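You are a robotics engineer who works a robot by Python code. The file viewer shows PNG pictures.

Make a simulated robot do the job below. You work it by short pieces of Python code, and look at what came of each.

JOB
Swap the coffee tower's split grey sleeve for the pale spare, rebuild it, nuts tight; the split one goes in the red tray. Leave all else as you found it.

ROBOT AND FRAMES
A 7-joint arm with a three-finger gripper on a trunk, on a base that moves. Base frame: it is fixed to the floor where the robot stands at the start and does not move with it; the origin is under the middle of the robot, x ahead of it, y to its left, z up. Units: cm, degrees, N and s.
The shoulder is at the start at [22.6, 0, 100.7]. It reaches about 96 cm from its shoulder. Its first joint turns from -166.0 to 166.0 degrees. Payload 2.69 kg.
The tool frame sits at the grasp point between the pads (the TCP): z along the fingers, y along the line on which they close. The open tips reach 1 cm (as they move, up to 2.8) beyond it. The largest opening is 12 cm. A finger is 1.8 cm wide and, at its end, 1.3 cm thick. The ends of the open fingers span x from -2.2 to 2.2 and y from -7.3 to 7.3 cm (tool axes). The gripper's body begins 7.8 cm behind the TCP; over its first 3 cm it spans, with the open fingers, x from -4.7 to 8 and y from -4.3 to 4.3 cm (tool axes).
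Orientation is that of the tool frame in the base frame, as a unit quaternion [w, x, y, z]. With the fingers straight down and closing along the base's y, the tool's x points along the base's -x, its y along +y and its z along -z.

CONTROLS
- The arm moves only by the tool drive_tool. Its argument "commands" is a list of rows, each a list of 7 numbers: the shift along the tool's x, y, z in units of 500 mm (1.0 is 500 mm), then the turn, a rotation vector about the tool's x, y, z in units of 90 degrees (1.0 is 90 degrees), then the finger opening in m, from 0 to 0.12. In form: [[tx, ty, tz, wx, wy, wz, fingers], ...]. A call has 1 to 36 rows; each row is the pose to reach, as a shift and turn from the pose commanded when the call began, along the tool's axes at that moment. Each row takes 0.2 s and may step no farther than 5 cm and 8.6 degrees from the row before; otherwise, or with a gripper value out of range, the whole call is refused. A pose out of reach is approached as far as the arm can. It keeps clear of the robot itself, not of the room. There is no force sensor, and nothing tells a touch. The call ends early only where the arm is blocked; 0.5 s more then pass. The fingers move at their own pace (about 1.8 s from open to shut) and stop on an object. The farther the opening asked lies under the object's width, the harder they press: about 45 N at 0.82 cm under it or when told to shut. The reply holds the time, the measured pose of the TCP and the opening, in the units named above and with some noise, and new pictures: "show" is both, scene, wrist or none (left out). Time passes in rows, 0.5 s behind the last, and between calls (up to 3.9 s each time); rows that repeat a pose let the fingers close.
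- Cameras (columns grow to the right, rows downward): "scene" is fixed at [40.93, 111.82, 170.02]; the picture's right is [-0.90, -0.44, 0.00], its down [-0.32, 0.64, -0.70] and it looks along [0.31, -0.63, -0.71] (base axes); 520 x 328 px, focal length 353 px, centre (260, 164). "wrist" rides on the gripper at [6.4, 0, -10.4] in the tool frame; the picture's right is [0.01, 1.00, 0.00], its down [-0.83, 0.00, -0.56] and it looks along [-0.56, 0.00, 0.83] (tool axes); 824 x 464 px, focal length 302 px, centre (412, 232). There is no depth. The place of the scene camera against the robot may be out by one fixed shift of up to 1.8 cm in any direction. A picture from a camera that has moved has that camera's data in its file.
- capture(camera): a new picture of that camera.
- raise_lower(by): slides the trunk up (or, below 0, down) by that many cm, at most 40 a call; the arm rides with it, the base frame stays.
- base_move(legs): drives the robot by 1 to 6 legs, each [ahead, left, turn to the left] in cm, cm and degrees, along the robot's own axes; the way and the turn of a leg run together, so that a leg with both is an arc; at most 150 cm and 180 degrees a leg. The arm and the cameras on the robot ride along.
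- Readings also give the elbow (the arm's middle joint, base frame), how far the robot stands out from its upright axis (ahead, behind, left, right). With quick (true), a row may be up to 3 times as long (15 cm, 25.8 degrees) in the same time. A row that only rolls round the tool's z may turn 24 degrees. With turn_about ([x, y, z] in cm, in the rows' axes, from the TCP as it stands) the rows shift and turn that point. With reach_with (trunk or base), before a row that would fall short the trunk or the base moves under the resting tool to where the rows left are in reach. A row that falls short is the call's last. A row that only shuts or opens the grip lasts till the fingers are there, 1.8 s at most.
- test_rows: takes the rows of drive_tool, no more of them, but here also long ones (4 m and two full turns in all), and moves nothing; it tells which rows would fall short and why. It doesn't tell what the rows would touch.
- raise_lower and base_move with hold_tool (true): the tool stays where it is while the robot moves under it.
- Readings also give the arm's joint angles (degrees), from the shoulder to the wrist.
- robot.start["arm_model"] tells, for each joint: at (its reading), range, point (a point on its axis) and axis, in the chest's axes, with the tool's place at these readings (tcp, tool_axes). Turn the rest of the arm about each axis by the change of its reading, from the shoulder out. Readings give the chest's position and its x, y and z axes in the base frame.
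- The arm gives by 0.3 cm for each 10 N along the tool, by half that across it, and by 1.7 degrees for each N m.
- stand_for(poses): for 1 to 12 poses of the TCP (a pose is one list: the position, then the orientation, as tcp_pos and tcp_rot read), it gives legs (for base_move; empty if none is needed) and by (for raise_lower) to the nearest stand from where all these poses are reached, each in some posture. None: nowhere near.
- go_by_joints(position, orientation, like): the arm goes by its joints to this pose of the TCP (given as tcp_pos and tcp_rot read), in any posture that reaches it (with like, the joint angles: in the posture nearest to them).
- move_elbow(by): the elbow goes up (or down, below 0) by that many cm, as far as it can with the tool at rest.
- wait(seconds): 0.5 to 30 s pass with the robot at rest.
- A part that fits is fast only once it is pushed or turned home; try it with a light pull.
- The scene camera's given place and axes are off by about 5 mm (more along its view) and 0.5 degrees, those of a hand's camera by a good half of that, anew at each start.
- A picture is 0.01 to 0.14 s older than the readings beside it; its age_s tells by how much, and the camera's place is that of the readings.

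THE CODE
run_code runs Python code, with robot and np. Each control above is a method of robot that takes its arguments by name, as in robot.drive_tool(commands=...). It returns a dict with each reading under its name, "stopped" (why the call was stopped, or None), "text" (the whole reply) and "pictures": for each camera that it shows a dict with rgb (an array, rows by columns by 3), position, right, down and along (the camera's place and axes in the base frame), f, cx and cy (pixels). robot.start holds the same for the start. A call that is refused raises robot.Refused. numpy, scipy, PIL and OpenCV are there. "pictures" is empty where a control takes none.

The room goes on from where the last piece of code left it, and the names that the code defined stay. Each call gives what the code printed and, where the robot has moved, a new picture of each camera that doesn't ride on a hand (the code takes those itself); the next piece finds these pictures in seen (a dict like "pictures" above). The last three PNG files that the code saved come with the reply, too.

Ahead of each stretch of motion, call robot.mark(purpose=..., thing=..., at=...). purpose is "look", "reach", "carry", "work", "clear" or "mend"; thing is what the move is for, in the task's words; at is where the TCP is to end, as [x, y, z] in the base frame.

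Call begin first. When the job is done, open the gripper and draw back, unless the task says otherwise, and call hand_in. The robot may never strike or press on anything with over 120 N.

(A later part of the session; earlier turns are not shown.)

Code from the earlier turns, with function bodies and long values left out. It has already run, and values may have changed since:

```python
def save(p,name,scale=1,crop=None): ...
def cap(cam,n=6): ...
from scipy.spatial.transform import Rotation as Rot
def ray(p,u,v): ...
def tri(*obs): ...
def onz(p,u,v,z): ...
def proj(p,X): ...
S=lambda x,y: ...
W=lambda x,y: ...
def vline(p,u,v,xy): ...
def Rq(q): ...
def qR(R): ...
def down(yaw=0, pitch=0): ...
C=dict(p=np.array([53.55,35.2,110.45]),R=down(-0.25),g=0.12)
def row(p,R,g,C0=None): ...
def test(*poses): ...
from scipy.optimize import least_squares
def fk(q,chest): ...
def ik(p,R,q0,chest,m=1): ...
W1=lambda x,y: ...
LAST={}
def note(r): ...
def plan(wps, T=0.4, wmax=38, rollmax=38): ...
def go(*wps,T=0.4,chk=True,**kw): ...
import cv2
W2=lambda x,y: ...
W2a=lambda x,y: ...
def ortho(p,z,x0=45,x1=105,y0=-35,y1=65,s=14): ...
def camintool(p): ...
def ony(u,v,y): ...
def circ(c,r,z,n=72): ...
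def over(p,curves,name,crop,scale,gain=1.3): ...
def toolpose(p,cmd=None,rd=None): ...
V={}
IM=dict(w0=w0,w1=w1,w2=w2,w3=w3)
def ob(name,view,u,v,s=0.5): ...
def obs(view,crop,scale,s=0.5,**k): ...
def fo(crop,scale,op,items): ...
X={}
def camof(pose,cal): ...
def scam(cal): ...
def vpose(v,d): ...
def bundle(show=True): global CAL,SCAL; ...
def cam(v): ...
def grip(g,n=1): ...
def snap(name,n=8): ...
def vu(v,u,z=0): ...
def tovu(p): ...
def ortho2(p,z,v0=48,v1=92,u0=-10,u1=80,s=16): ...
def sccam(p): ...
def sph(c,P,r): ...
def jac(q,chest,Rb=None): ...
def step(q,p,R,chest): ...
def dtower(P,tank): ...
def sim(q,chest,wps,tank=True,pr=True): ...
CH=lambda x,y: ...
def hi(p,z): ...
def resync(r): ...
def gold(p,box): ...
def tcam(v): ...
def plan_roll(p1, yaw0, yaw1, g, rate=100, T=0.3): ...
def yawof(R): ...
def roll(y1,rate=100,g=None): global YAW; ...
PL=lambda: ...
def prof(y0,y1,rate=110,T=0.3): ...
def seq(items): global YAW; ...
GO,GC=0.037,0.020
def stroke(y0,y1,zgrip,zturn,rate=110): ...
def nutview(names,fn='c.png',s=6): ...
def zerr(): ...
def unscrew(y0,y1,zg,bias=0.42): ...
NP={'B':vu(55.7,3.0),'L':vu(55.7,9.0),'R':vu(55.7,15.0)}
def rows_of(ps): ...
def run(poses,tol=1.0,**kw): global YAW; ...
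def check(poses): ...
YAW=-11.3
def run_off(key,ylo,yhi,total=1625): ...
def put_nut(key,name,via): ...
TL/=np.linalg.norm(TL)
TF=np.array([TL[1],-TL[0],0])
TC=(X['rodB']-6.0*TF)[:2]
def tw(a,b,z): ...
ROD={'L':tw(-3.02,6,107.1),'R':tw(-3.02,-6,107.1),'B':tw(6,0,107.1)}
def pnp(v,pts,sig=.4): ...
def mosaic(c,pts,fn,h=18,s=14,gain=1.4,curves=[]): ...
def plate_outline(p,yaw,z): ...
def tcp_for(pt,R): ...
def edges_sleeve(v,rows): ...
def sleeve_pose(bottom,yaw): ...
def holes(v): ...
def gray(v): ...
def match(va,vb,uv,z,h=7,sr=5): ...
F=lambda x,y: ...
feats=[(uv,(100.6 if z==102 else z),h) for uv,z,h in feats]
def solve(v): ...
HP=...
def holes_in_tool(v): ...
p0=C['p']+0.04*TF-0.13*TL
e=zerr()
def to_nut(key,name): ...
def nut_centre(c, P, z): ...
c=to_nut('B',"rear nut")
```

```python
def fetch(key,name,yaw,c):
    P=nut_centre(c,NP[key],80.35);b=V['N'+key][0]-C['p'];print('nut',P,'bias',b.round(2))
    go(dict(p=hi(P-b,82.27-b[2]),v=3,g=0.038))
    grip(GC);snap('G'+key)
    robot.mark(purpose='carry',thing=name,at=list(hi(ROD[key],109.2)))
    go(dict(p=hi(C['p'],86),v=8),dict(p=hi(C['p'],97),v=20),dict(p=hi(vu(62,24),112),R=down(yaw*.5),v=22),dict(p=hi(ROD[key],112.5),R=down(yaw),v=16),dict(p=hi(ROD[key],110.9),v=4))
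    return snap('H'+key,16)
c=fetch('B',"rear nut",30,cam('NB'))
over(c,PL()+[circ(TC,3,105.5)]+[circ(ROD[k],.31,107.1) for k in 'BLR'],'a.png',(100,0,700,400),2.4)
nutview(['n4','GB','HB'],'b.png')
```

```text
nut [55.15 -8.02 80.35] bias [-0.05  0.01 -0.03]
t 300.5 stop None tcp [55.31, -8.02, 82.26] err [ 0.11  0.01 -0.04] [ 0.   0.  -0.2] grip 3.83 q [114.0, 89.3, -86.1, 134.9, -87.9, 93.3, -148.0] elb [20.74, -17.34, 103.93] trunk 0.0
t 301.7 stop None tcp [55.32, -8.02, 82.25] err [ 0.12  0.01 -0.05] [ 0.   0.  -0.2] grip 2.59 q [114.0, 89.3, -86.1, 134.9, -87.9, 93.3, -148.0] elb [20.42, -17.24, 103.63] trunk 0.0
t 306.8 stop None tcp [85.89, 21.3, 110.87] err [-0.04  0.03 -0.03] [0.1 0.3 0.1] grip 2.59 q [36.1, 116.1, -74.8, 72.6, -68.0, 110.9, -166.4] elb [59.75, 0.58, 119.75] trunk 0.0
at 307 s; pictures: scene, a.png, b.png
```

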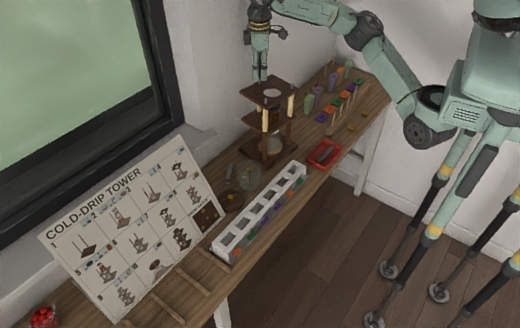

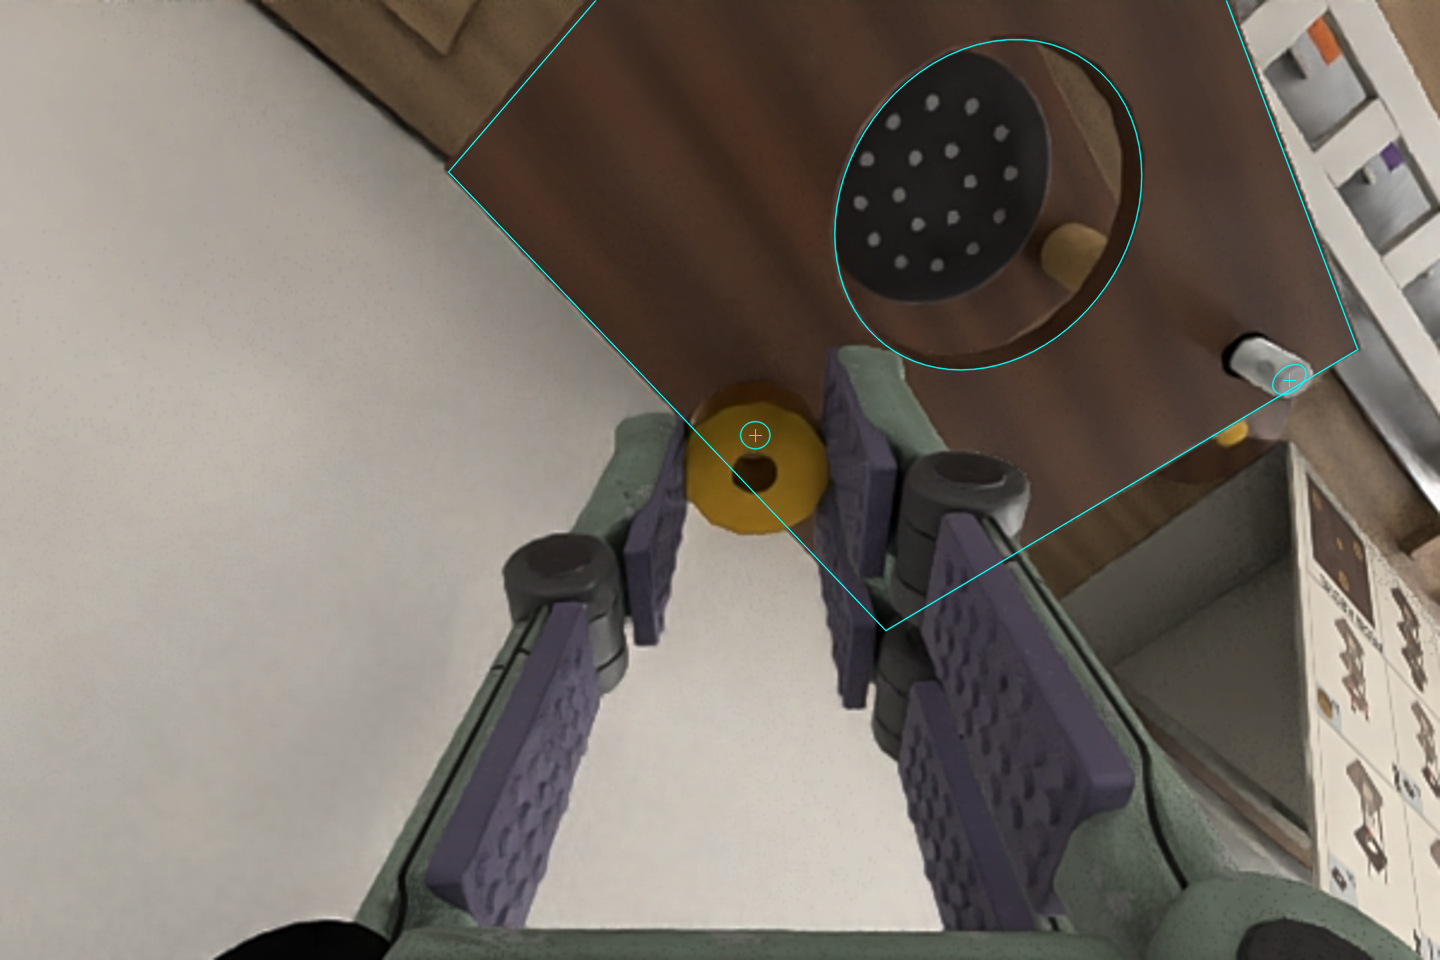

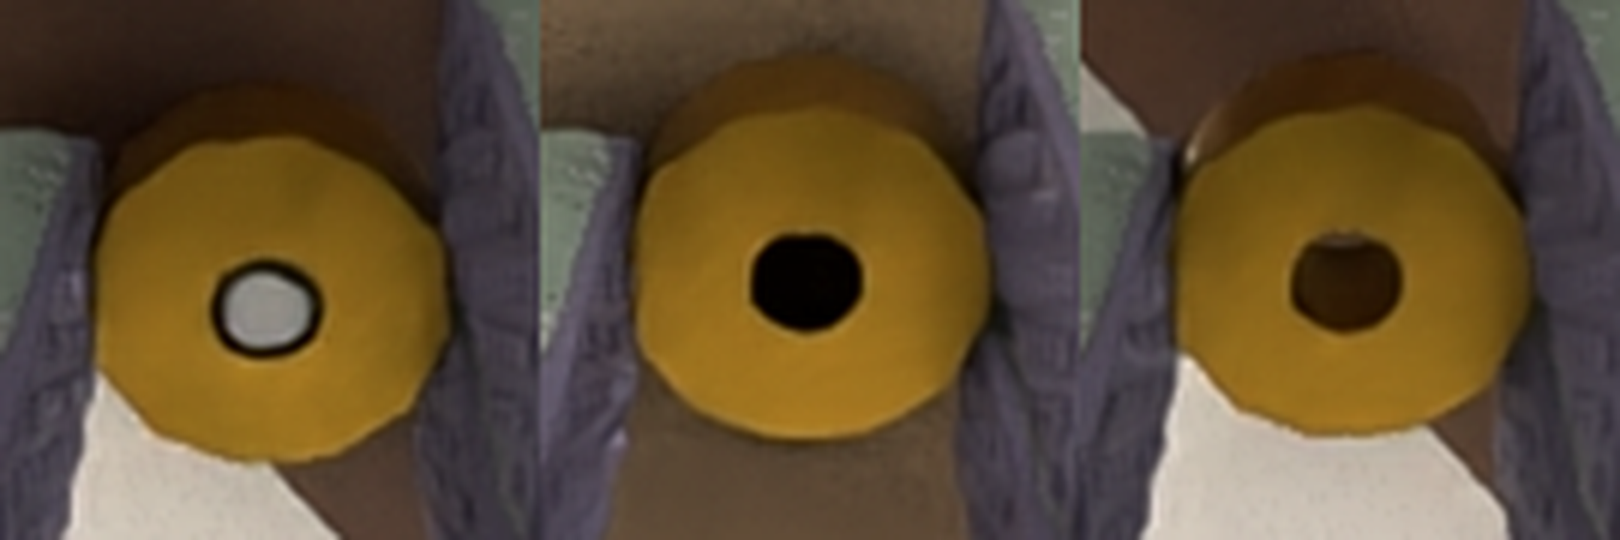

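```python
# 3D places of the strainer's dots from a view whose pose is known from the rod tops
def dots(v):
    a=gray(v);c=cam(v);m=np.zeros(a.shape,np.uint8)
    cv2.fillPoly(m,[proj(c,circ(TC,2.3,100.6)).round().astype(np.int32)],1);m2=np.zeros_like(m)
    cv2.fillPoly(m2,[proj(c,circ(TC,2.75,105.5)).round().astype(np.int32)],1);m3=np.zeros_like(m)
    cv2.fillPoly(m3,[proj(c,circ(TC,2.75,104.5)).round().astype(np.int32)],1)
    d=a-cv2.medianBlur(a.astype(np.uint8),11);n,lab,st,ce=cv2.connectedComponentsWithStats(((d>14)&(m*m2*m3>0)).astype(np.uint8));out=[]
    for i in range(1,n):
        if 6<=st[i,4]<=45 and max(st[i,2],st[i,3])<=8:
            ys,xs=np.nonzero(lab==i);w=d[ys,xs]-10;out.append([(w*xs).sum()/w.sum()+.5,(w*ys).sum()/w.sum()+.5])
    return np.array(out)
DOT=[]
for v in('w15','n3','L0'):
    D=np.array([onz(cam(v),*u,100.6) for u in dots(v)]);DOT.append(D);print(v,len(D),D.mean(0).round(2))
D0=DOT[0].copy()
for D in DOT[1:]:
    j=[np.linalg.norm(D0-p,axis=1).argmin() for p in D];print((D-D0[j]).mean(0).round(3),(D-D0[j]).std(0).round(3))
def solve_dots(v,extra=[]):
    c=cam(v);pr=proj(c,D0);pts=[]
    for u in dots(v):
        dd=np.linalg.norm(pr-u,axis=1)
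        if dd.min()<4: pts.append((D0[dd.argmin()],u))
    print(len(pts),'dots');return pnp(v,pts[:10]+extra,.6)
def inhand(v,z=1.9):
    return nut_centre(tcam(v),[0,0],z)
for v in('n4','m4','HB'): print(v,inhand(v))
P,R=solve_dots('HB',[(ROD['L'],F(1291,382))]);nb=P+R.apply(hi(inhand('HB'),3.15));print('nut bottom',nb,'off',nb-ROD['B'])
```

```text
w15 18 [ 80.27  23.32 100.6 ]
n3 17 [ 80.2   23.38 100.6 ]
L0 16 [ 80.16  23.49 100.6 ]
[-0.055 -0.051  0.   ] [0.01  0.028 0.   ]
[-0.016 -0.034  0.   ] [0.013 0.021 0.   ]
n4 [-0.18  0.01  1.9 ]
m4 [-0.17  0.01  1.9 ]
HB [0.02 0.   1.9 ]
18 dots
HB actual-cmd [ 0.013  0.047 -0.114] [ 0.06 -0.    0.23] res [ 0.1  0.1  0.4  0.3 -0.2  0.3 -0.1  0.1  0.1 -0.  -0.4 -0.4  0.1  0.3
 -0.1  0.3  0.1  0.1  0.1  0.6 -0.  -1.3]
nut bottom [ 85.92597625  21.31223318 107.63625069] off [-0.0038769   0.04042211  0.53625069]
at 307 s; pictures: none, as the robot has not moved
```

```python
p0=C['p']-hi(nb-ROD['B'],0)*.8
go(dict(p=hi(p0,110.5),v=2),dict(p=hi(p0,109.1),v=2),tol=.7)
print('press',zerr());snap('Bt0')
robot.mark(purpose='work',thing="rear nut",at=list(hi(p0,108.7)))
YAW=30;C['R']=down(30)
if zerr()<0.6:
    seq([(a,109.1,GC) for a in prof(30,-148,90)])
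    print(zerr());snap('Bt1')
nutview(['m4','Bt0','Bt1'])
```

```text
t 308.4 stop None tcp [85.97, 21.29, 109.69] err [0.04 0.05 0.59] [ 0.1 -0.3  0.1] grip 2.59 q [36.9, 115.0, -75.0, 74.8, -68.6, 109.5, -165.5] elb [59.53, 0.26, 119.3] trunk 0.0
press 0.5129423082683502
t 311.1 stop None tcp [85.81, 21.19, 109.37] err [-0.12 -0.05  0.27] [0.1 0.1 0.2] grip 2.59 q [37.9, 118.5, -79.5, 74.9, -64.0, 106.2, 10.9] elb [58.81, -0.03, 121.41] trunk 0.0
0.24141009571229688
at 311 s; pictures: scene, c.png
```

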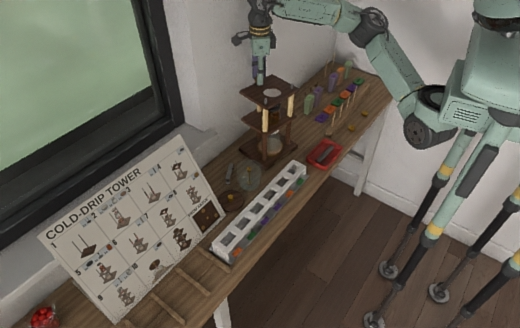

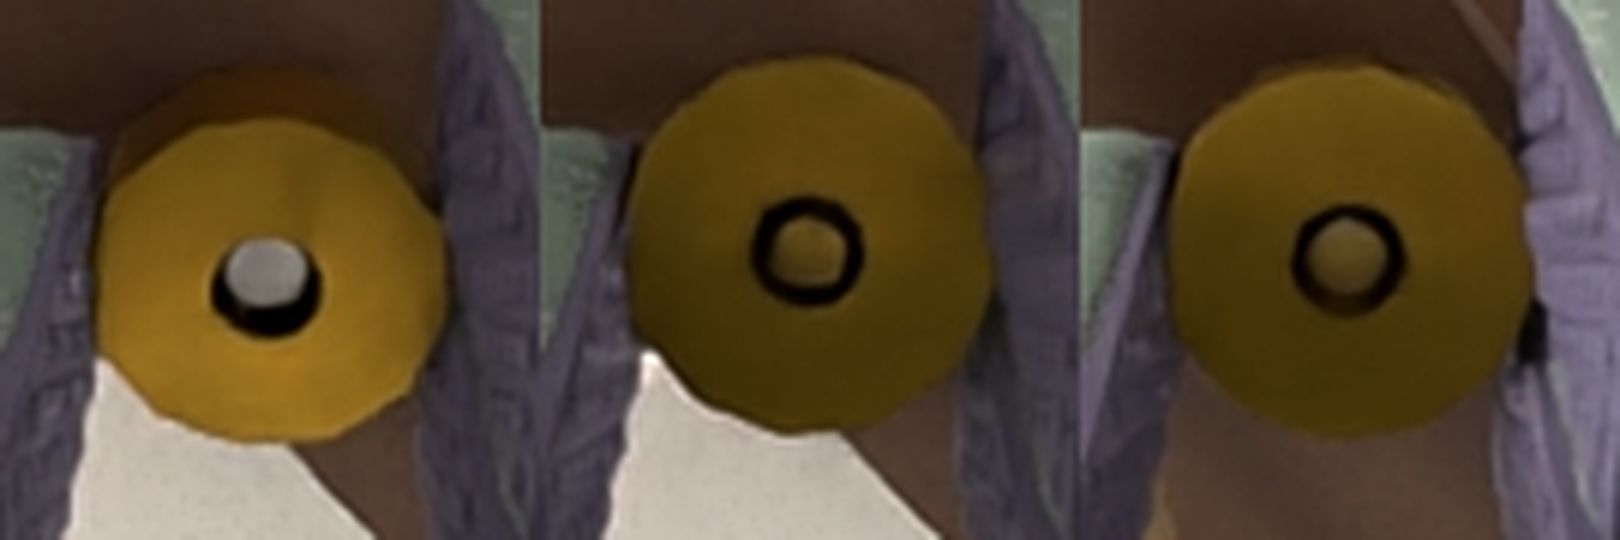

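```python
SPOT=tw(3.5,-4.7,0)
robot.mark(purpose='mend',thing="rear nut",at=list(hi(SPOT,108.7)))
go(dict(p=hi(C['p'],111.4),v=3),tol=.6)
c=snap('Bm0',12);print(zerr())
over(c,PL()+[circ(SPOT,1.4,105.5)],'a.png',(150,0,650,330),2.8)
nutview(['Bt1','Bm0'],'b.png',8)
```

```text
t 312.6 stop None tcp [85.96, 21.09, 111.53] err [ 0.03 -0.15  0.13] [0.1 0.1 0. ] grip 2.59 q [36.7, 120.0, -79.1, 71.6, -63.5, 108.3, 9.7] elb [59.02, 1.1, 122.0] trunk 0.0
0.11959137656569396
at 313 s; pictures: scene, a.png, b.png
```

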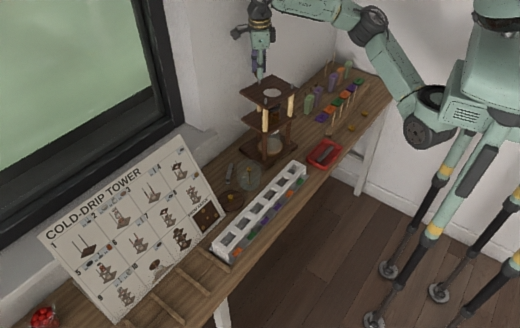

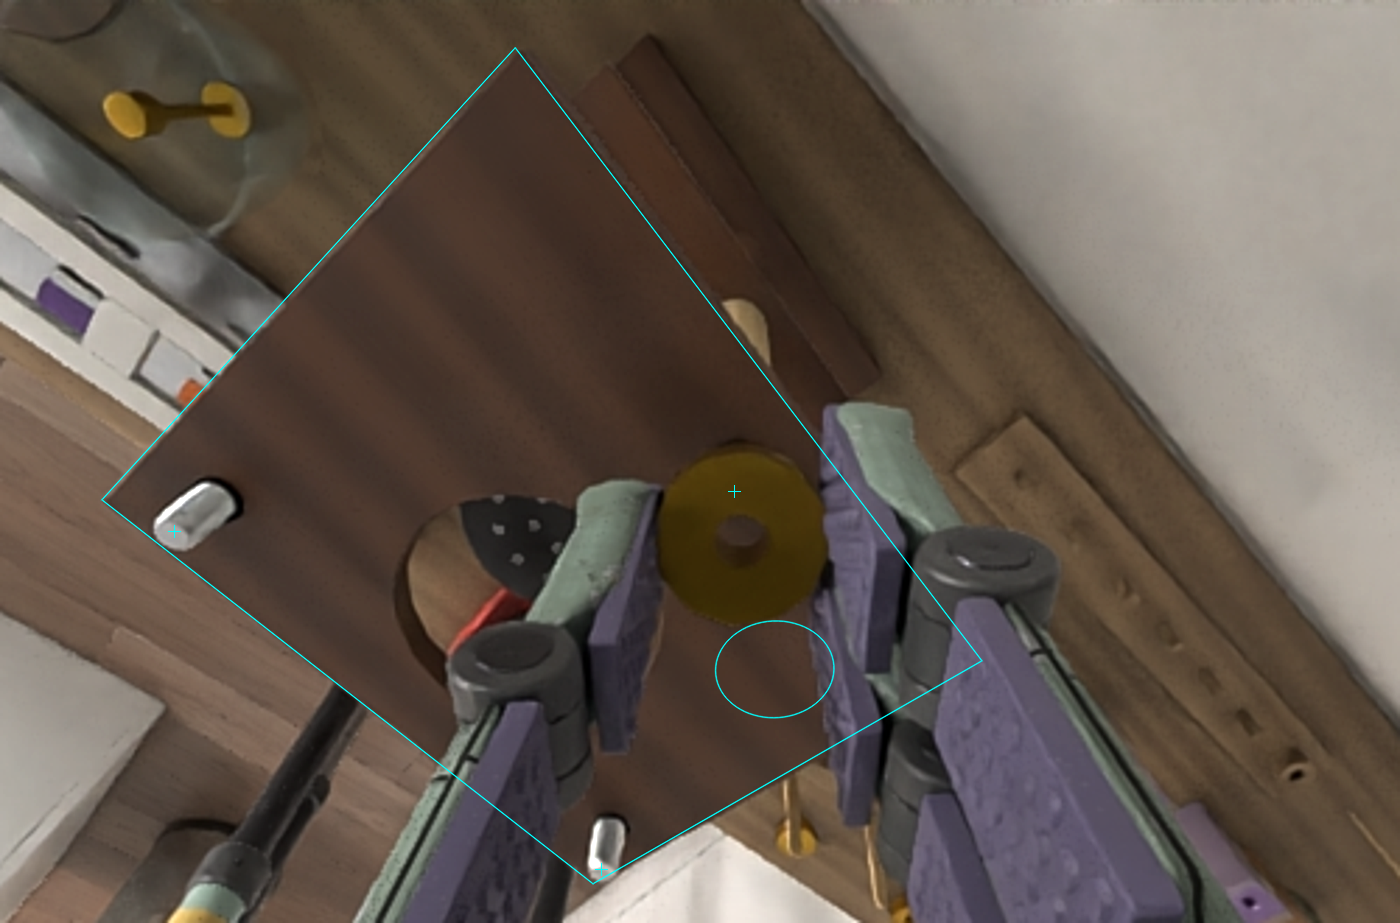

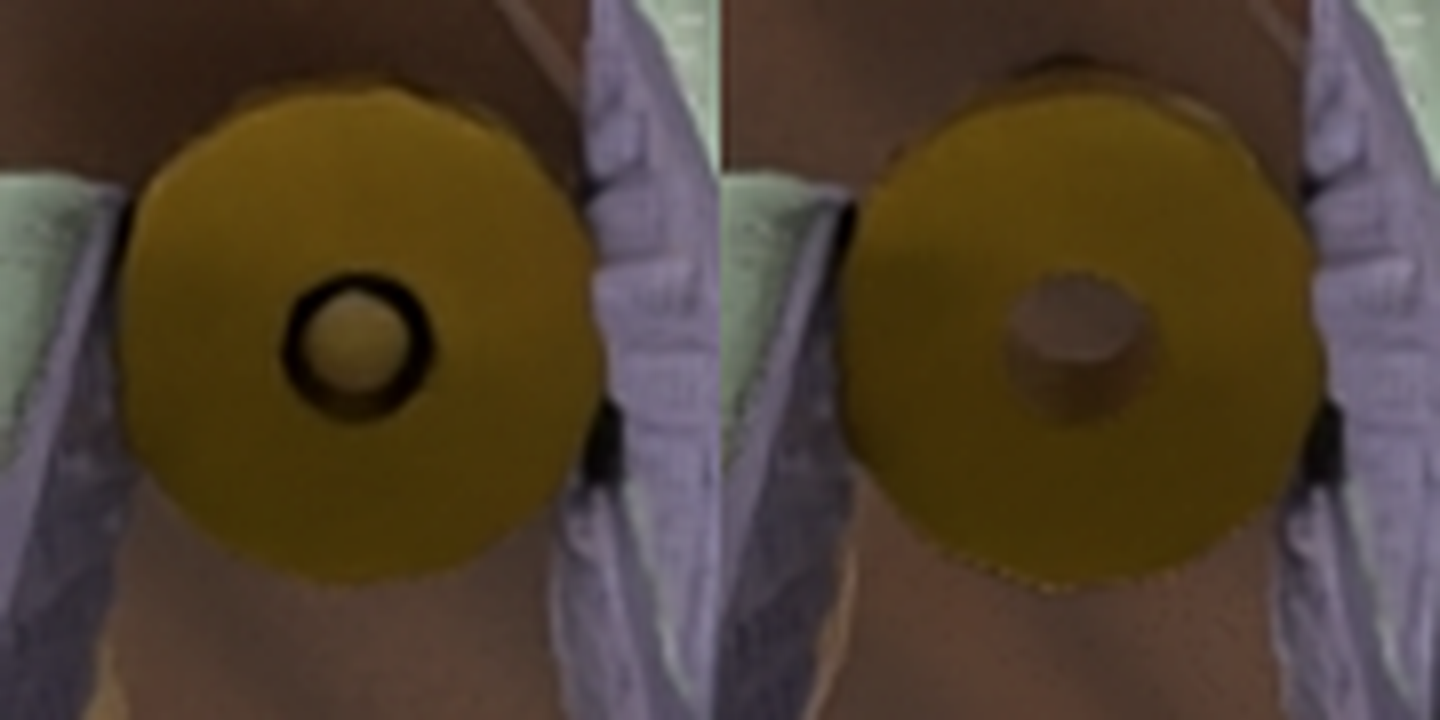

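```python
go(dict(p=hi(SPOT,111.2),v=8),dict(p=hi(SPOT,109.3),v=5),dict(p=hi(SPOT,108.6),v=1.5),tol=.6)
print(zerr())
grip(0.040);c1=snap('Bm1',12)
seq([(a,108.6,0.040) for a in prof(YAW,30)]);c2=snap('Bm2',12)
nutview(['Bm1','Bm2'],'b.png',8)
for v in('Bm1','Bm2'): print(v,[inhand(v,z) for z in(1.8,1.9,2.0)])
over(c2,PL()+[circ(ROD[k],.31,107.1) for k in 'BLR'],'a.png',(150,0,650,400),2.8)
```

```text
t 314.9 stop None tcp [81.97, 17.59, 108.7] err [-0.03 -0.09  0.1 ] [0.1 0.  0.2] grip 2.59 q [48.2, 118.0, -75.2, 85.8, -62.1, 104.9, 12.6] elb [55.55, -4.19, 121.51] trunk 0.0
0.11466955358392283
t 315.7 stop None tcp [81.94, 17.62, 108.56] err [-0.06 -0.06 -0.04] [0.1 0.  0.2] grip 4.01 q [48.3, 117.9, -75.3, 85.9, -62.1, 104.8, 12.6] elb [55.37, -4.35, 121.24] trunk 0.0
t 318.1 stop None tcp [81.98, 17.65, 108.6] err [-0.02 -0.03  0.  ] [ 0.1 -0.1  0. ] grip 4.01 q [45.7, 111.1, -68.5, 85.8, -68.9, 111.5, -162.3] elb [57.43, -4.61, 117.98] trunk 0.0
Bm1 [array([-0.09, -0.04,  1.8 ]), array([-0.14, -0.04,  1.9 ]), array([-0.19, -0.04,  2.  ])]
Bm2 [array([-0.14,  0.05,  1.8 ]), array([-0.2 ,  0.05,  1.9 ]), array([-0.25,  0.06,  2.  ])]
at 318 s; pictures: scene, b.png, a.png
```

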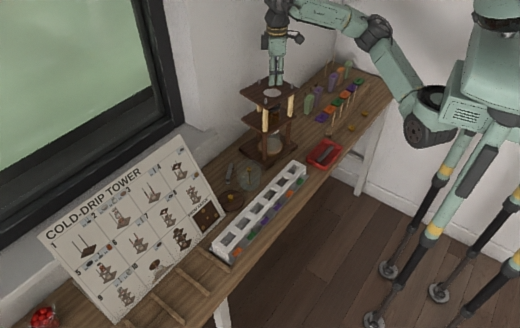

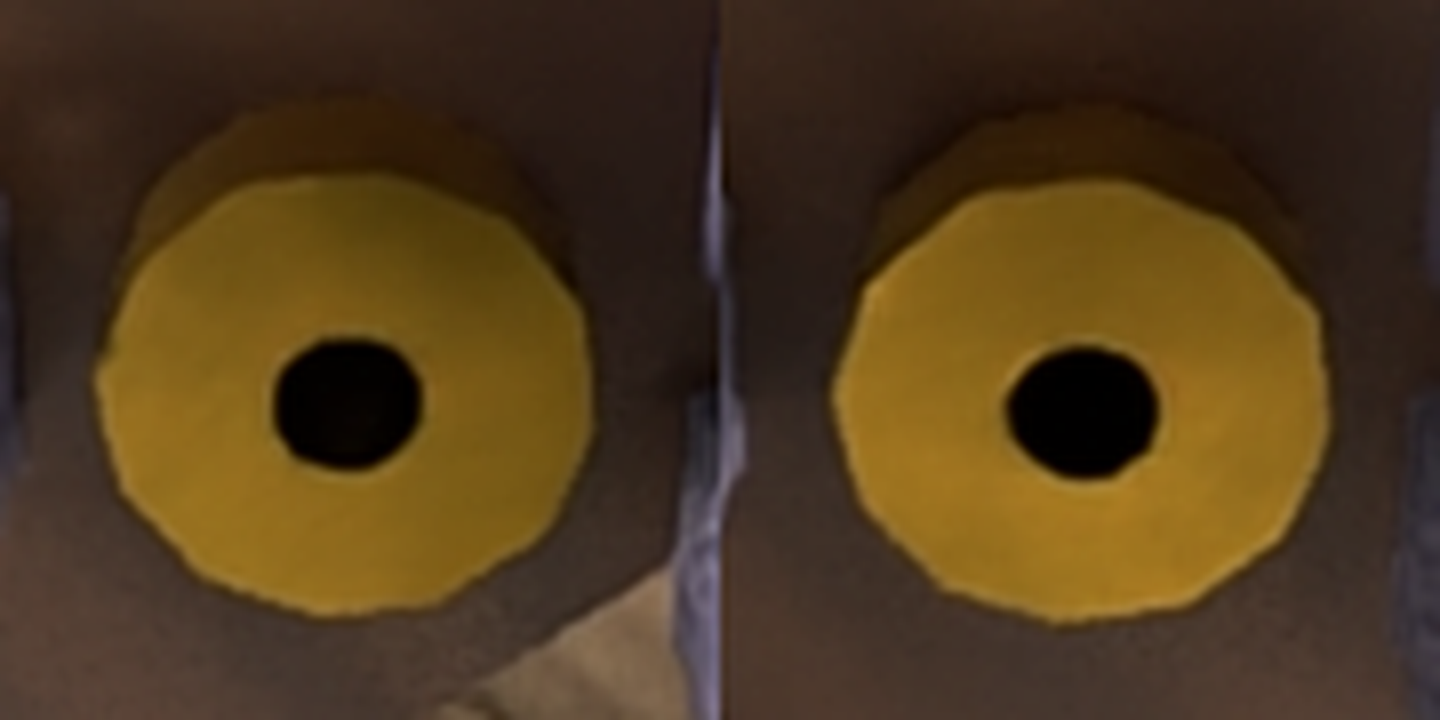

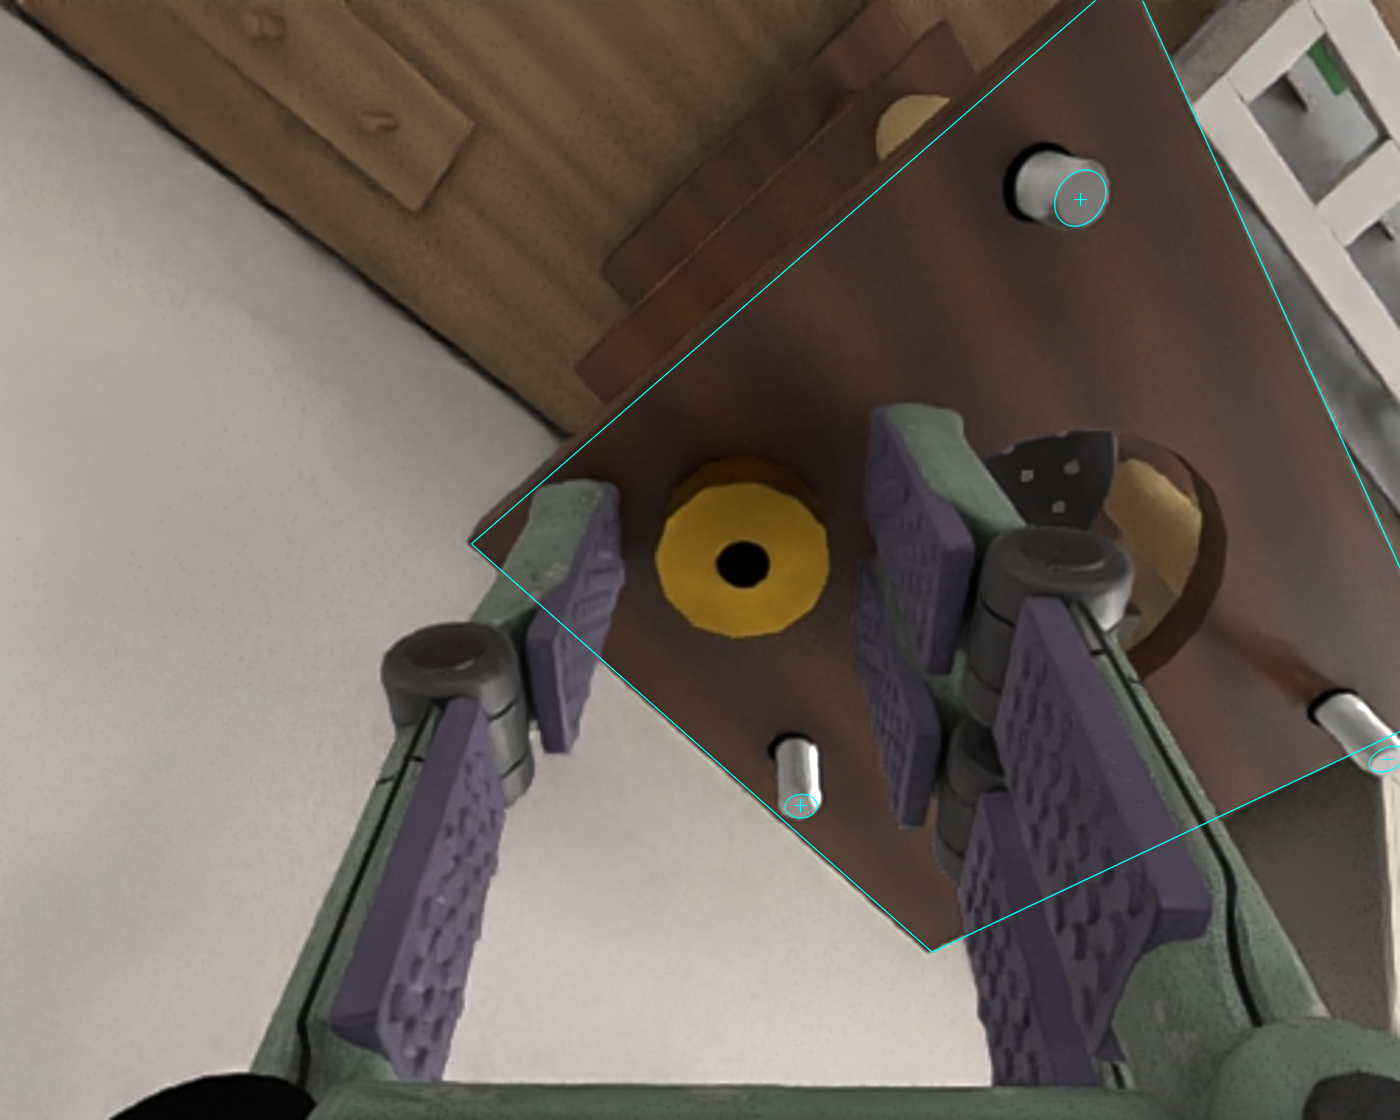

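```python
def hole_px(v):
    a=IM[v]['rgb'][180:220,395:435].astype(float)[...,0];ring=np.percentile(a,70);lo=np.percentile(a,4)
    w=np.clip(((ring+lo)/2-a)/((ring-lo)*.5)+.5,0,1);ys,xs=np.indices(w.shape);w=w*(np.hypot(xs-19.5,ys-19.5)<15)
    return np.array([395+(w*xs).sum()/w.sum()+.5,180+(w*ys).sum()/w.sum()+.5])
h1,h2=hole_px('Bm1'),hole_px('Bm2');hm=(h1+h2)/2;print(h1,h2,[V[v][0][2].round(2) for v in('Bm1','Bm2')])
ZTOP=vline(tcam('Bm1'),*hm,(0,0));print('on axis',ZTOP);ZTOP=ZTOP[2]
M=mosaic(cam('Bm2'),[ROD[k] for k in 'BLR'],'a.png',curves=[circ(ROD[k],.31,107.1) for k in 'BLR'])
grip(GC);snap('Bm3',12);print(hole_px('Bm3'),onz(tcam('Bm3'),*hole_px('Bm3'),ZTOP))
robot.mark(purpose='carry',thing="rear nut",at=list(hi(ROD['B'],109.2)))
go(dict(p=hi(SPOT,110.9),v=5),dict(p=hi(ROD['B'],110.9),v=8),dict(p=hi(ROD['B'],110.5),v=2))
c=snap('Bm4',20);print(hole_px('Bm4'))
M2=mosaic(c,[ROD['L'],X['pBR']],'b.png',curves=[circ(ROD[k],.31,107.1) for k in 'BLR'])
nutview(['Bm2','Bm3','Bm4'],'c.png')
```

```text
[413.49410856 200.50299401] [415.472011   201.55977997] [np.float64(108.6), np.float64(108.61)]
on axis [0.   0.01 1.58]
t 319.3 stop None tcp [81.98, 17.65, 108.6] err [-0.02 -0.03  0.  ] [ 0.1 -0.1  0. ] grip 2.61 q [45.7, 111.0, -68.5, 85.8, -69.0, 111.5, -162.2] elb [57.43, -4.61, 117.98] trunk 0.0
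[414.40347145 201.48623756] [-0.02  0.    1.58]
t 321.5 stop None tcp [85.79, 21.18, 110.48] err [-0.14 -0.09 -0.02] [ 0.1 -0.1  0. ] grip 2.61 q [35.6, 113.4, -71.7, 73.2, -71.1, 112.9, -165.2] elb [60.16, 0.52, 118.9] trunk 0.0
[414.46129434 201.48967019]
at 321 s; pictures: scene, a.png, b.png, c.png
```

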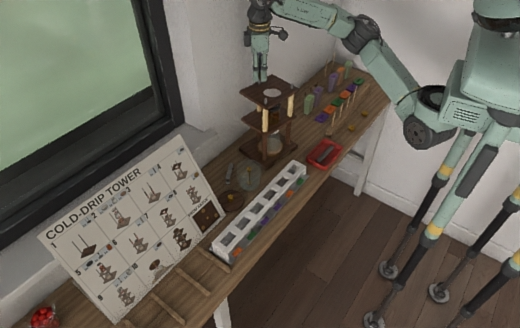

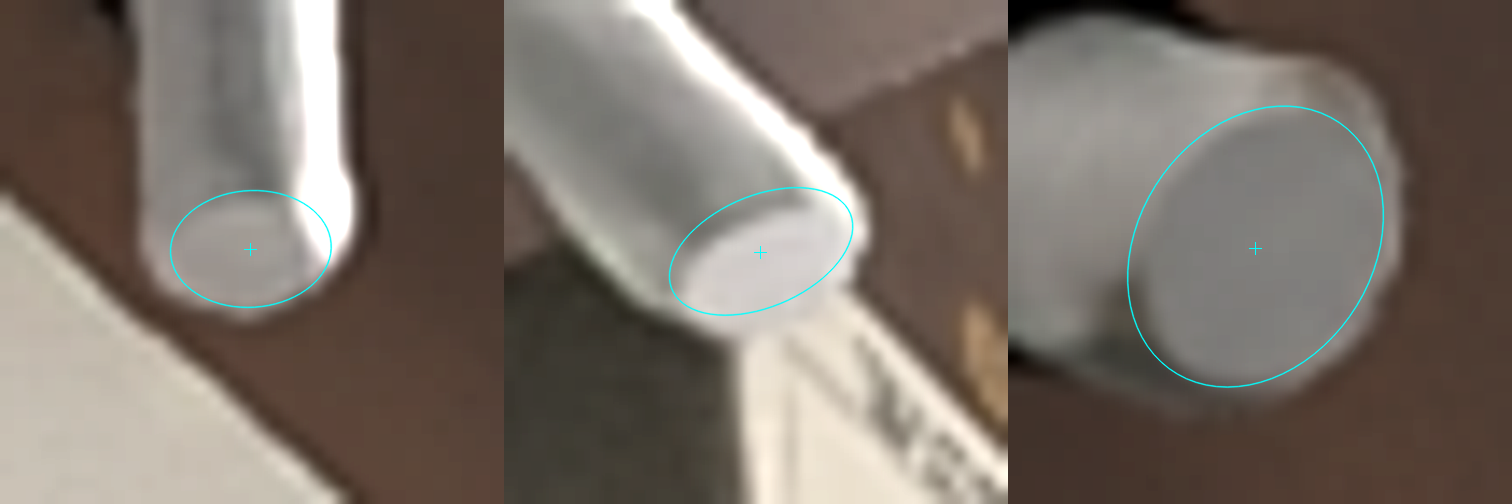

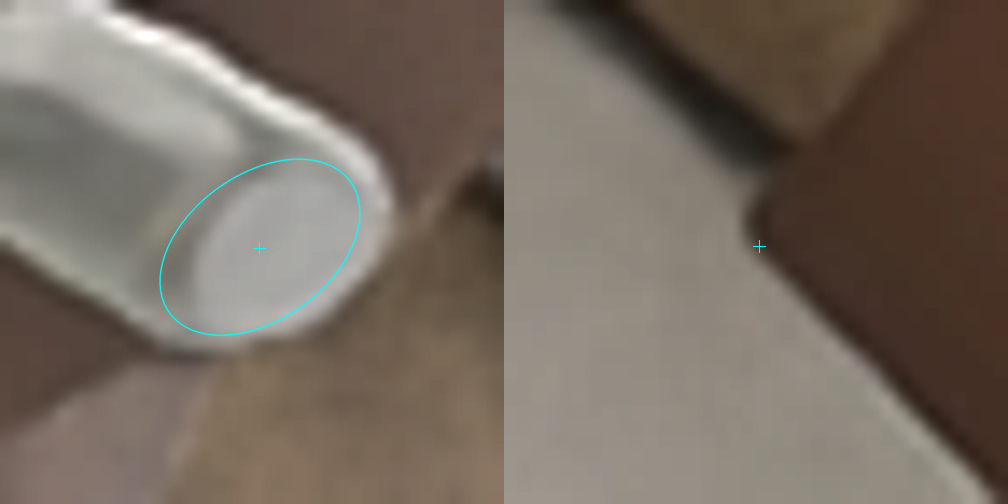

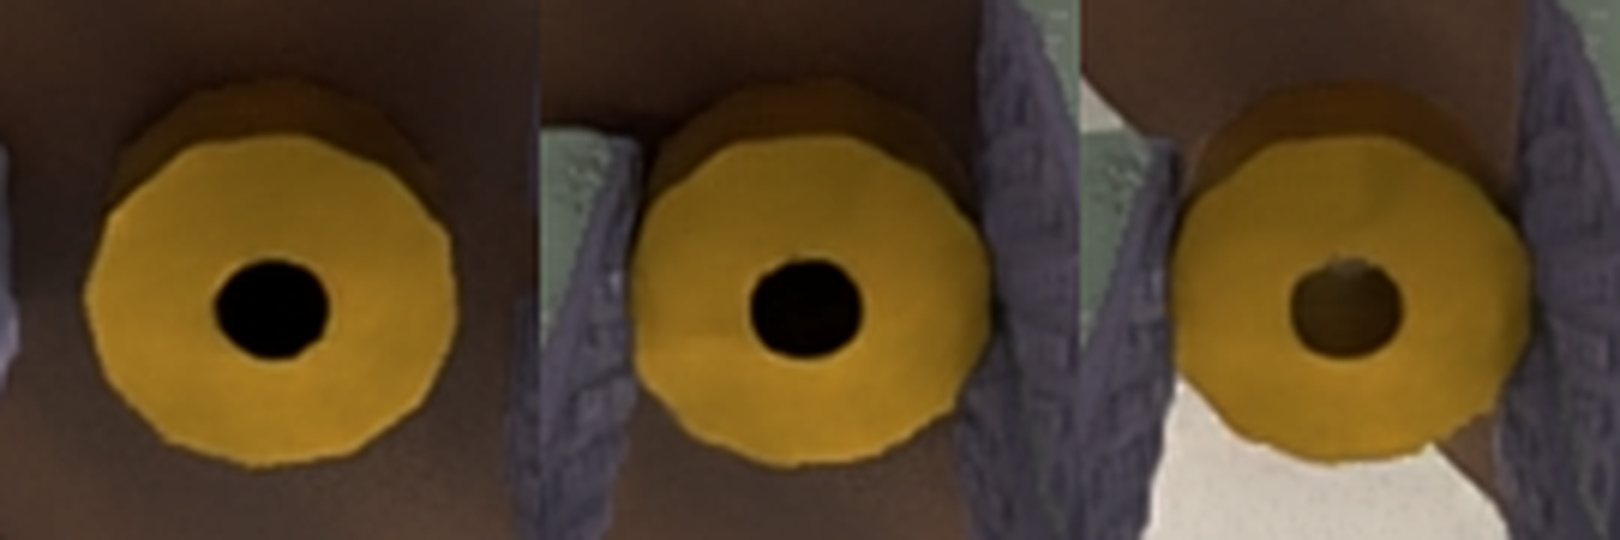

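```python
for k in ROD: ROD[k][2]=107.14
pnp('Bm2',[(ROD['B'],M(0,242,258)),(ROD['L'],M(1,768,265)),(ROD['R'],M(2,1262,252))])
D=np.array([onz(cam('Bm2'),*u,100.6) for u in dots('Bm2')]);j=[np.linalg.norm(D0-p,axis=1).argmin() for p in D];print('dot check',(D-D0[j]).round(2))
D0=D0+np.array([-0.025,-0.03,0])
P,R=solve_dots('Bm4',[(ROD['L'],M2(0,277,256))]*2);nb=P+R.apply([-0.02,0,3.08]);print('nut bottom',nb,'off',nb-ROD['B'])
p0=C['p']-hi(nb-ROD['B'],0);zc=C['p'][2]-(nb[2]-107.14);print('contact at',zc)
run([(hi(p0,C['p'][2]-.1),C['R'],GC),(hi(p0,zc+.1),C['R'],GC),(hi(p0,zc-.1),C['R'],GC),(hi(p0,zc-.3),C['R'],GC),(hi(p0,zc-.3),C['R'],GC)])
snap('Bm5',12);print(zerr());P,R=solve_dots('Bm5');print(P+R.apply([-0.02,0,3.08])-ROD['B'])
nutview(['Bm4','Bm5'],'c.png',8)
```

```text
Bm2 actual-cmd [-3.93  -3.656 -1.915] [ 0.07 -0.06  0.12] res [ 0.3  0.1 -0.1  0.  -0.1 -0.1]
dot check [[-0.06 -0.11  0.  ]
 [-0.05 -0.12  0.  ]
 [-0.07 -0.13  0.  ]
 [ 0.07  0.33  0.  ]
 [-0.47  0.15  0.  ]]
18 dots
Bm4 actual-cmd [-0.016 -0.069 -0.075] [ 0.11 -0.11  0.05] res [ 0.3  0.3  0.5  0.2 -0.6 -0.5  0.3  0.   0.1  0.3  0.1  0.5 -1.  -0.8
  0.3 -0.   0.2  0.4  0.2  0.7 -0.2 -0.4 -0.2 -0.4]
nut bottom [ 85.9371134   21.21840221 107.34459837] off [ 0.00726025 -0.05340886  0.20459837]
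contact at 110.29540162612902
t 322.6 stop None tcp [85.8, 21.32, 109.97] err [-0.12 -0.01 -0.03] [0. 0. 0.] grip 2.61 q [35.9, 113.0, -71.8, 74.0, -71.3, 112.5, -164.8] elb [60.48, 0.2, 118.67] trunk 0.0
0.0031204955297141623
18 dots
Bm5 actual-cmd [-0.016 -0.061  0.013] [ 0.05  0.01 -0.01] res [ 0.2  0.3  0.1  0.  -0.2  0.1 -0.  -0.   0.1 -0.2 -0.4 -0.6  0.  -0.
 -0.  -0.1 -0.   0.2  0.2  0.4]
[-0.00592868  0.00534204 -0.21155908]
at 323 s; pictures: scene, c.png
```

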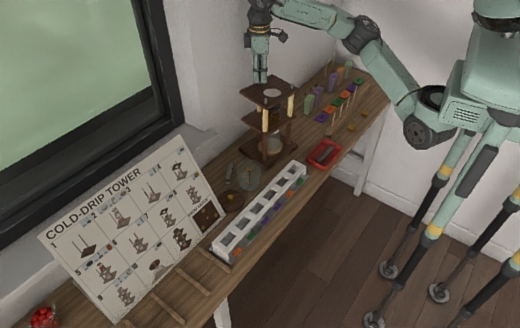

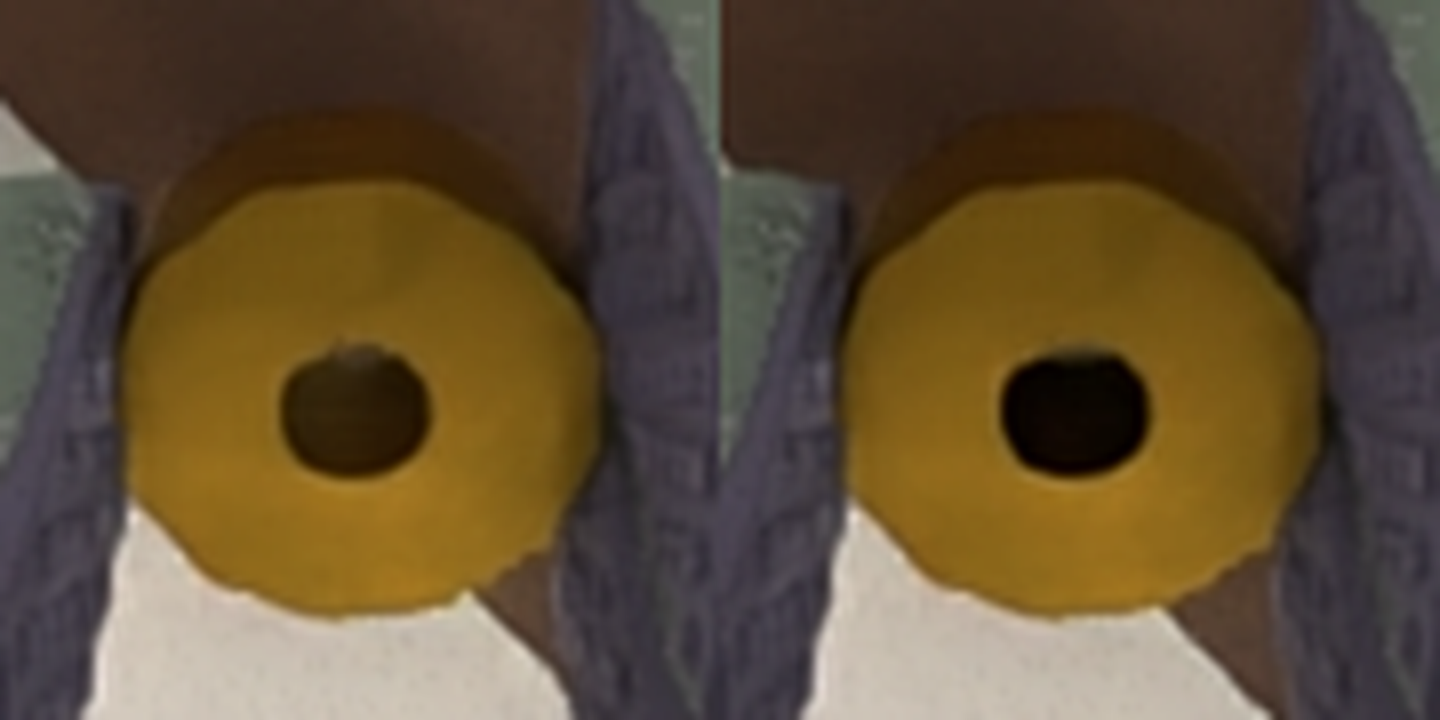

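```python
for z in (109.6,109.25,108.95):
    run([(hi(p0,(z+C['p'][2])/2),C['R'],GC),(hi(p0,z),C['R'],GC),(hi(p0,z),C['R'],GC)])
    v='Bd%d'%(z*100);snap(v,10);e=zerr();print(z,round(e,2))
    if e>.22: break
nutview([k for k in IM if k.startswith('Bd')],'c.png',6)
```

```text
t 323.5 stop None tcp [85.95, 21.23, 109.77] err [ 0.03 -0.1   0.17] [0. 0. 0.] grip 2.61 q [36.0, 112.7, -71.9, 74.5, -71.4, 112.2, -164.7] elb [60.47, 0.3, 118.42] trunk 0.0
109.6 0.1
t 324.2 stop None tcp [85.85, 21.23, 109.38] err [-0.07 -0.1   0.13] [0.1 0.  0.1] grip 2.61 q [36.2, 112.4, -72.0, 74.9, -71.5, 111.9, -164.5] elb [60.58, -0.11, 118.24] trunk 0.0
109.25 0.1
t 324.9 stop None tcp [85.96, 21.3, 109.12] err [ 0.04 -0.03  0.17] [0.1 0.  0. ] grip 2.61 q [36.2, 112.2, -72.1, 75.1, -71.6, 111.8, -164.4] elb [60.7, -0.06, 118.35] trunk 0.0
108.95 0.13
at 325 s; pictures: scene, c.png
```

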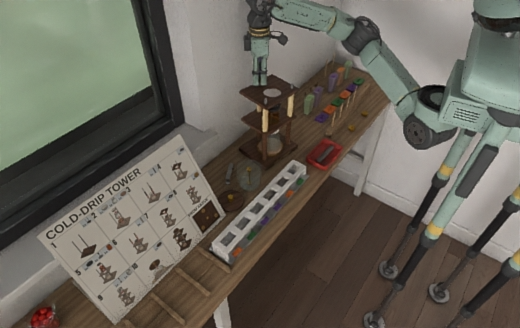

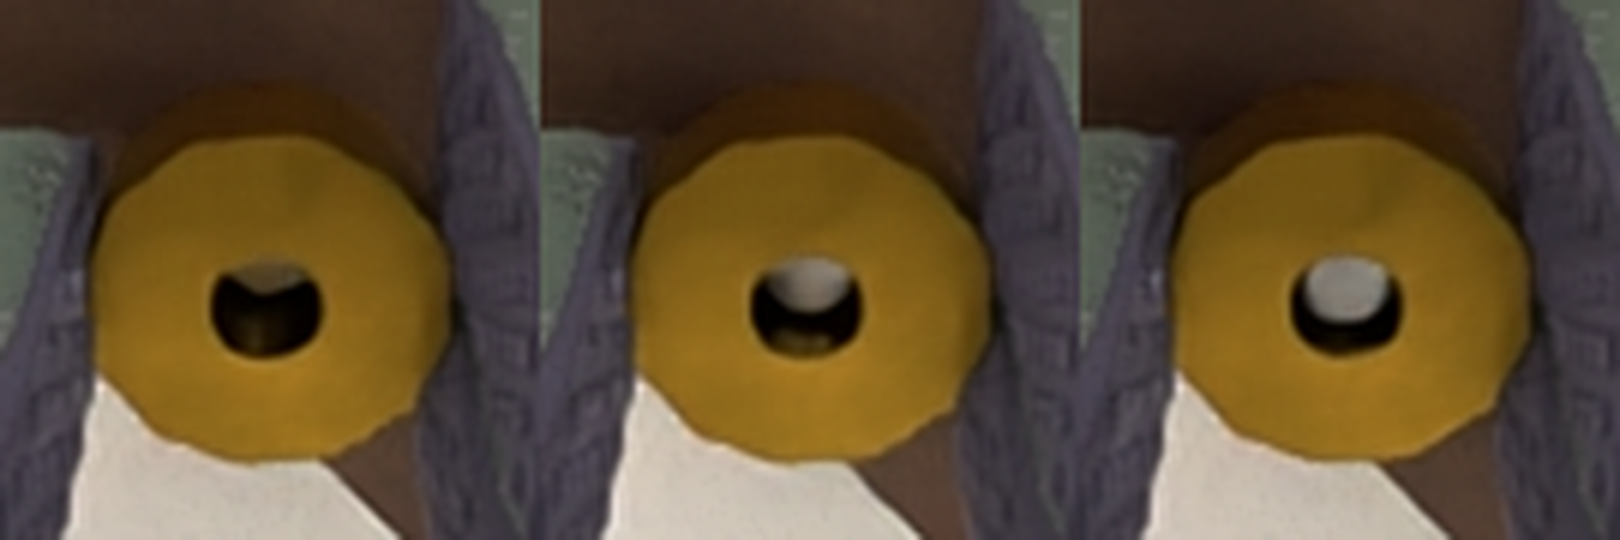

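```python
print(list(IM.keys()))
c=snap('m5',8);print(zerr())
save(c['rgb'],'a.png',1.5)
nutview([k for k in ['n0','n1','m3','m4','m5'] if k in IM],'c.png',4)
```

```text
['w0', 'w1', 'w2', 'w3', 'w4', 'w5', 'w6', 'w7', 'w8', 'w9', 'w10', 'w11', 'w12', 'w13', 'w14', 'w15', 'w16', 'n0', 'n1', 'n2', 'n3', 'n4', 'n5', 'n6', 'n7', 'm0', 'm1', 'm2', 'm3', 'm4', 'm5', 'p1', 'p2', 'p3', 'L0', 'Ls297', 'Ls632', 'Ls967', 'Ls1302', 'Ls1625', 'pdL', 'peL', 'R0', 'Rs297', 'Rs632', 'Rs967', 'Rs1302', 'Rs1625', 'pdR', 'peR', 'P0', 'P1', 'P2', 'P3', 'P4', 'P5', 'S0', 'S1', 'S2', 'S3', 'S4', 'S5', 'S6', 'S7', 'S8', 'S9', 'S10', 'S11', 'S12', 'S13', 'Q0', 'Q1', 'Q2', 'Q3', 'Q4', 'NB', 'GB', 'HB', 'Bt0', 'Bt1', 'Bm0', 'Bm1', 'Bm2', 'Bm3', 'Bm4', 'Bm5', 'Bd10960', 'Bd10925', 'Bd10895']
0.12514316947316217
at 325 s; pictures: a.png, c.png
```

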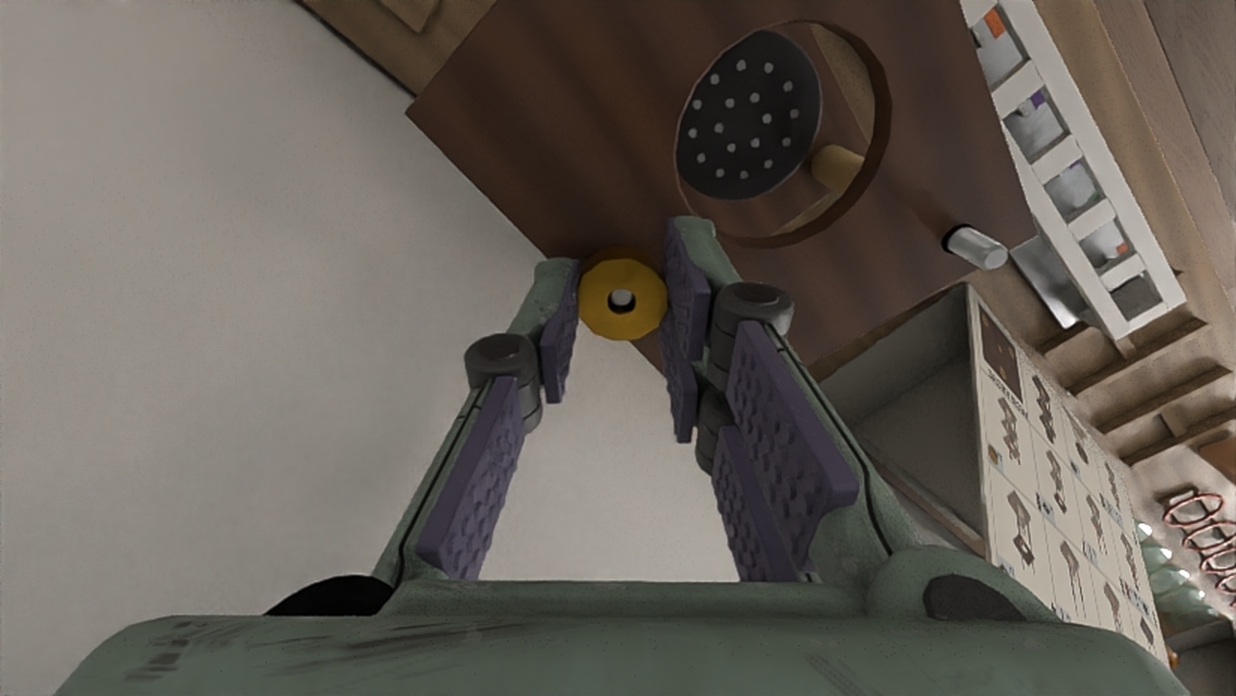

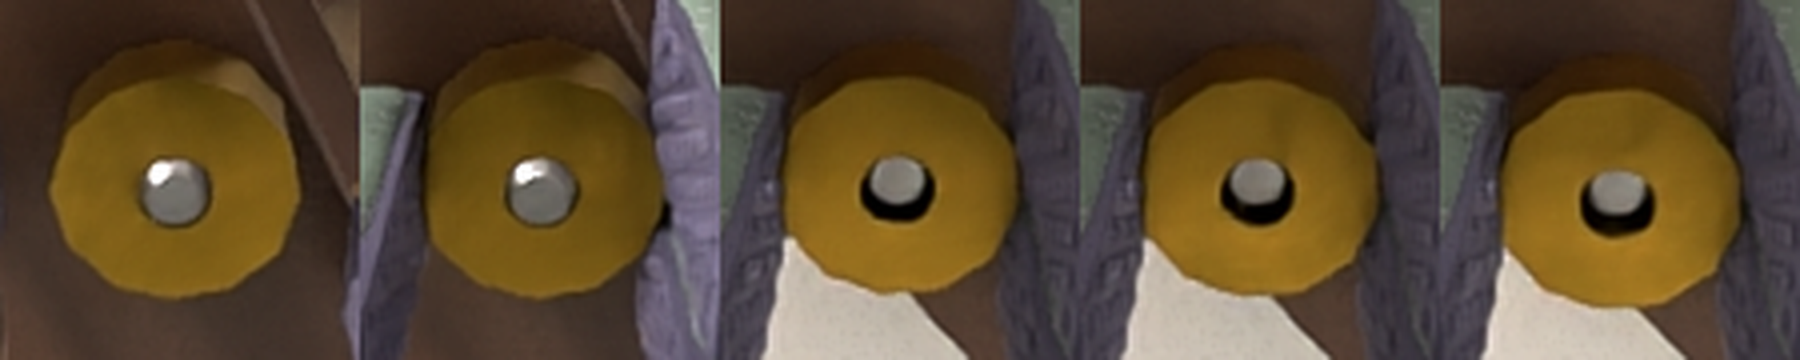

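```python
robot.mark(purpose='work',thing='rear nut',at=list(hi(C['p'],108.6)))
def yerr():
    p=robot.capture(camera='wrist')['pictures']['wrist'];P,R=toolpose(p)
    q=LAST['tcp_rot'];R2=Rot.from_quat([q[1],q[2],q[3],q[0]])
    return [(x*C['R'].inv()).as_rotvec(degrees=True).round(2) for x in (R,R2)]
z0=C['p'][2]
seq([(y,z0+(y-30)/360*.125,GC) for y in prof(30,-148)])
print(LAST['tcp_pos'],C['p'],zerr(),yerr(),LAST['grip_width'])
snap('Bs1');nutview(['m5','Bs1'],'c.png',5)
```

```text
t 327.3 stop None tcp [85.93, 21.29, 109.02] err [ 0.01 -0.04  0.13] [-0.1 -0.1 -0.3] grip 2.61 q [38.1, 119.2, -80.5, 75.1, -63.3, 105.3, 11.1] elb [58.51, 0.18, 121.59] trunk 0.0
[85.93, 21.29, 109.02] [ 85.92259289  21.32521993 108.88819444] 0.1633359536752863 [array([-0.09, -0.13, -0.34]), array([-0.08, -0.14, -0.31])] 2.61
at 327 s; pictures: scene, c.png
```

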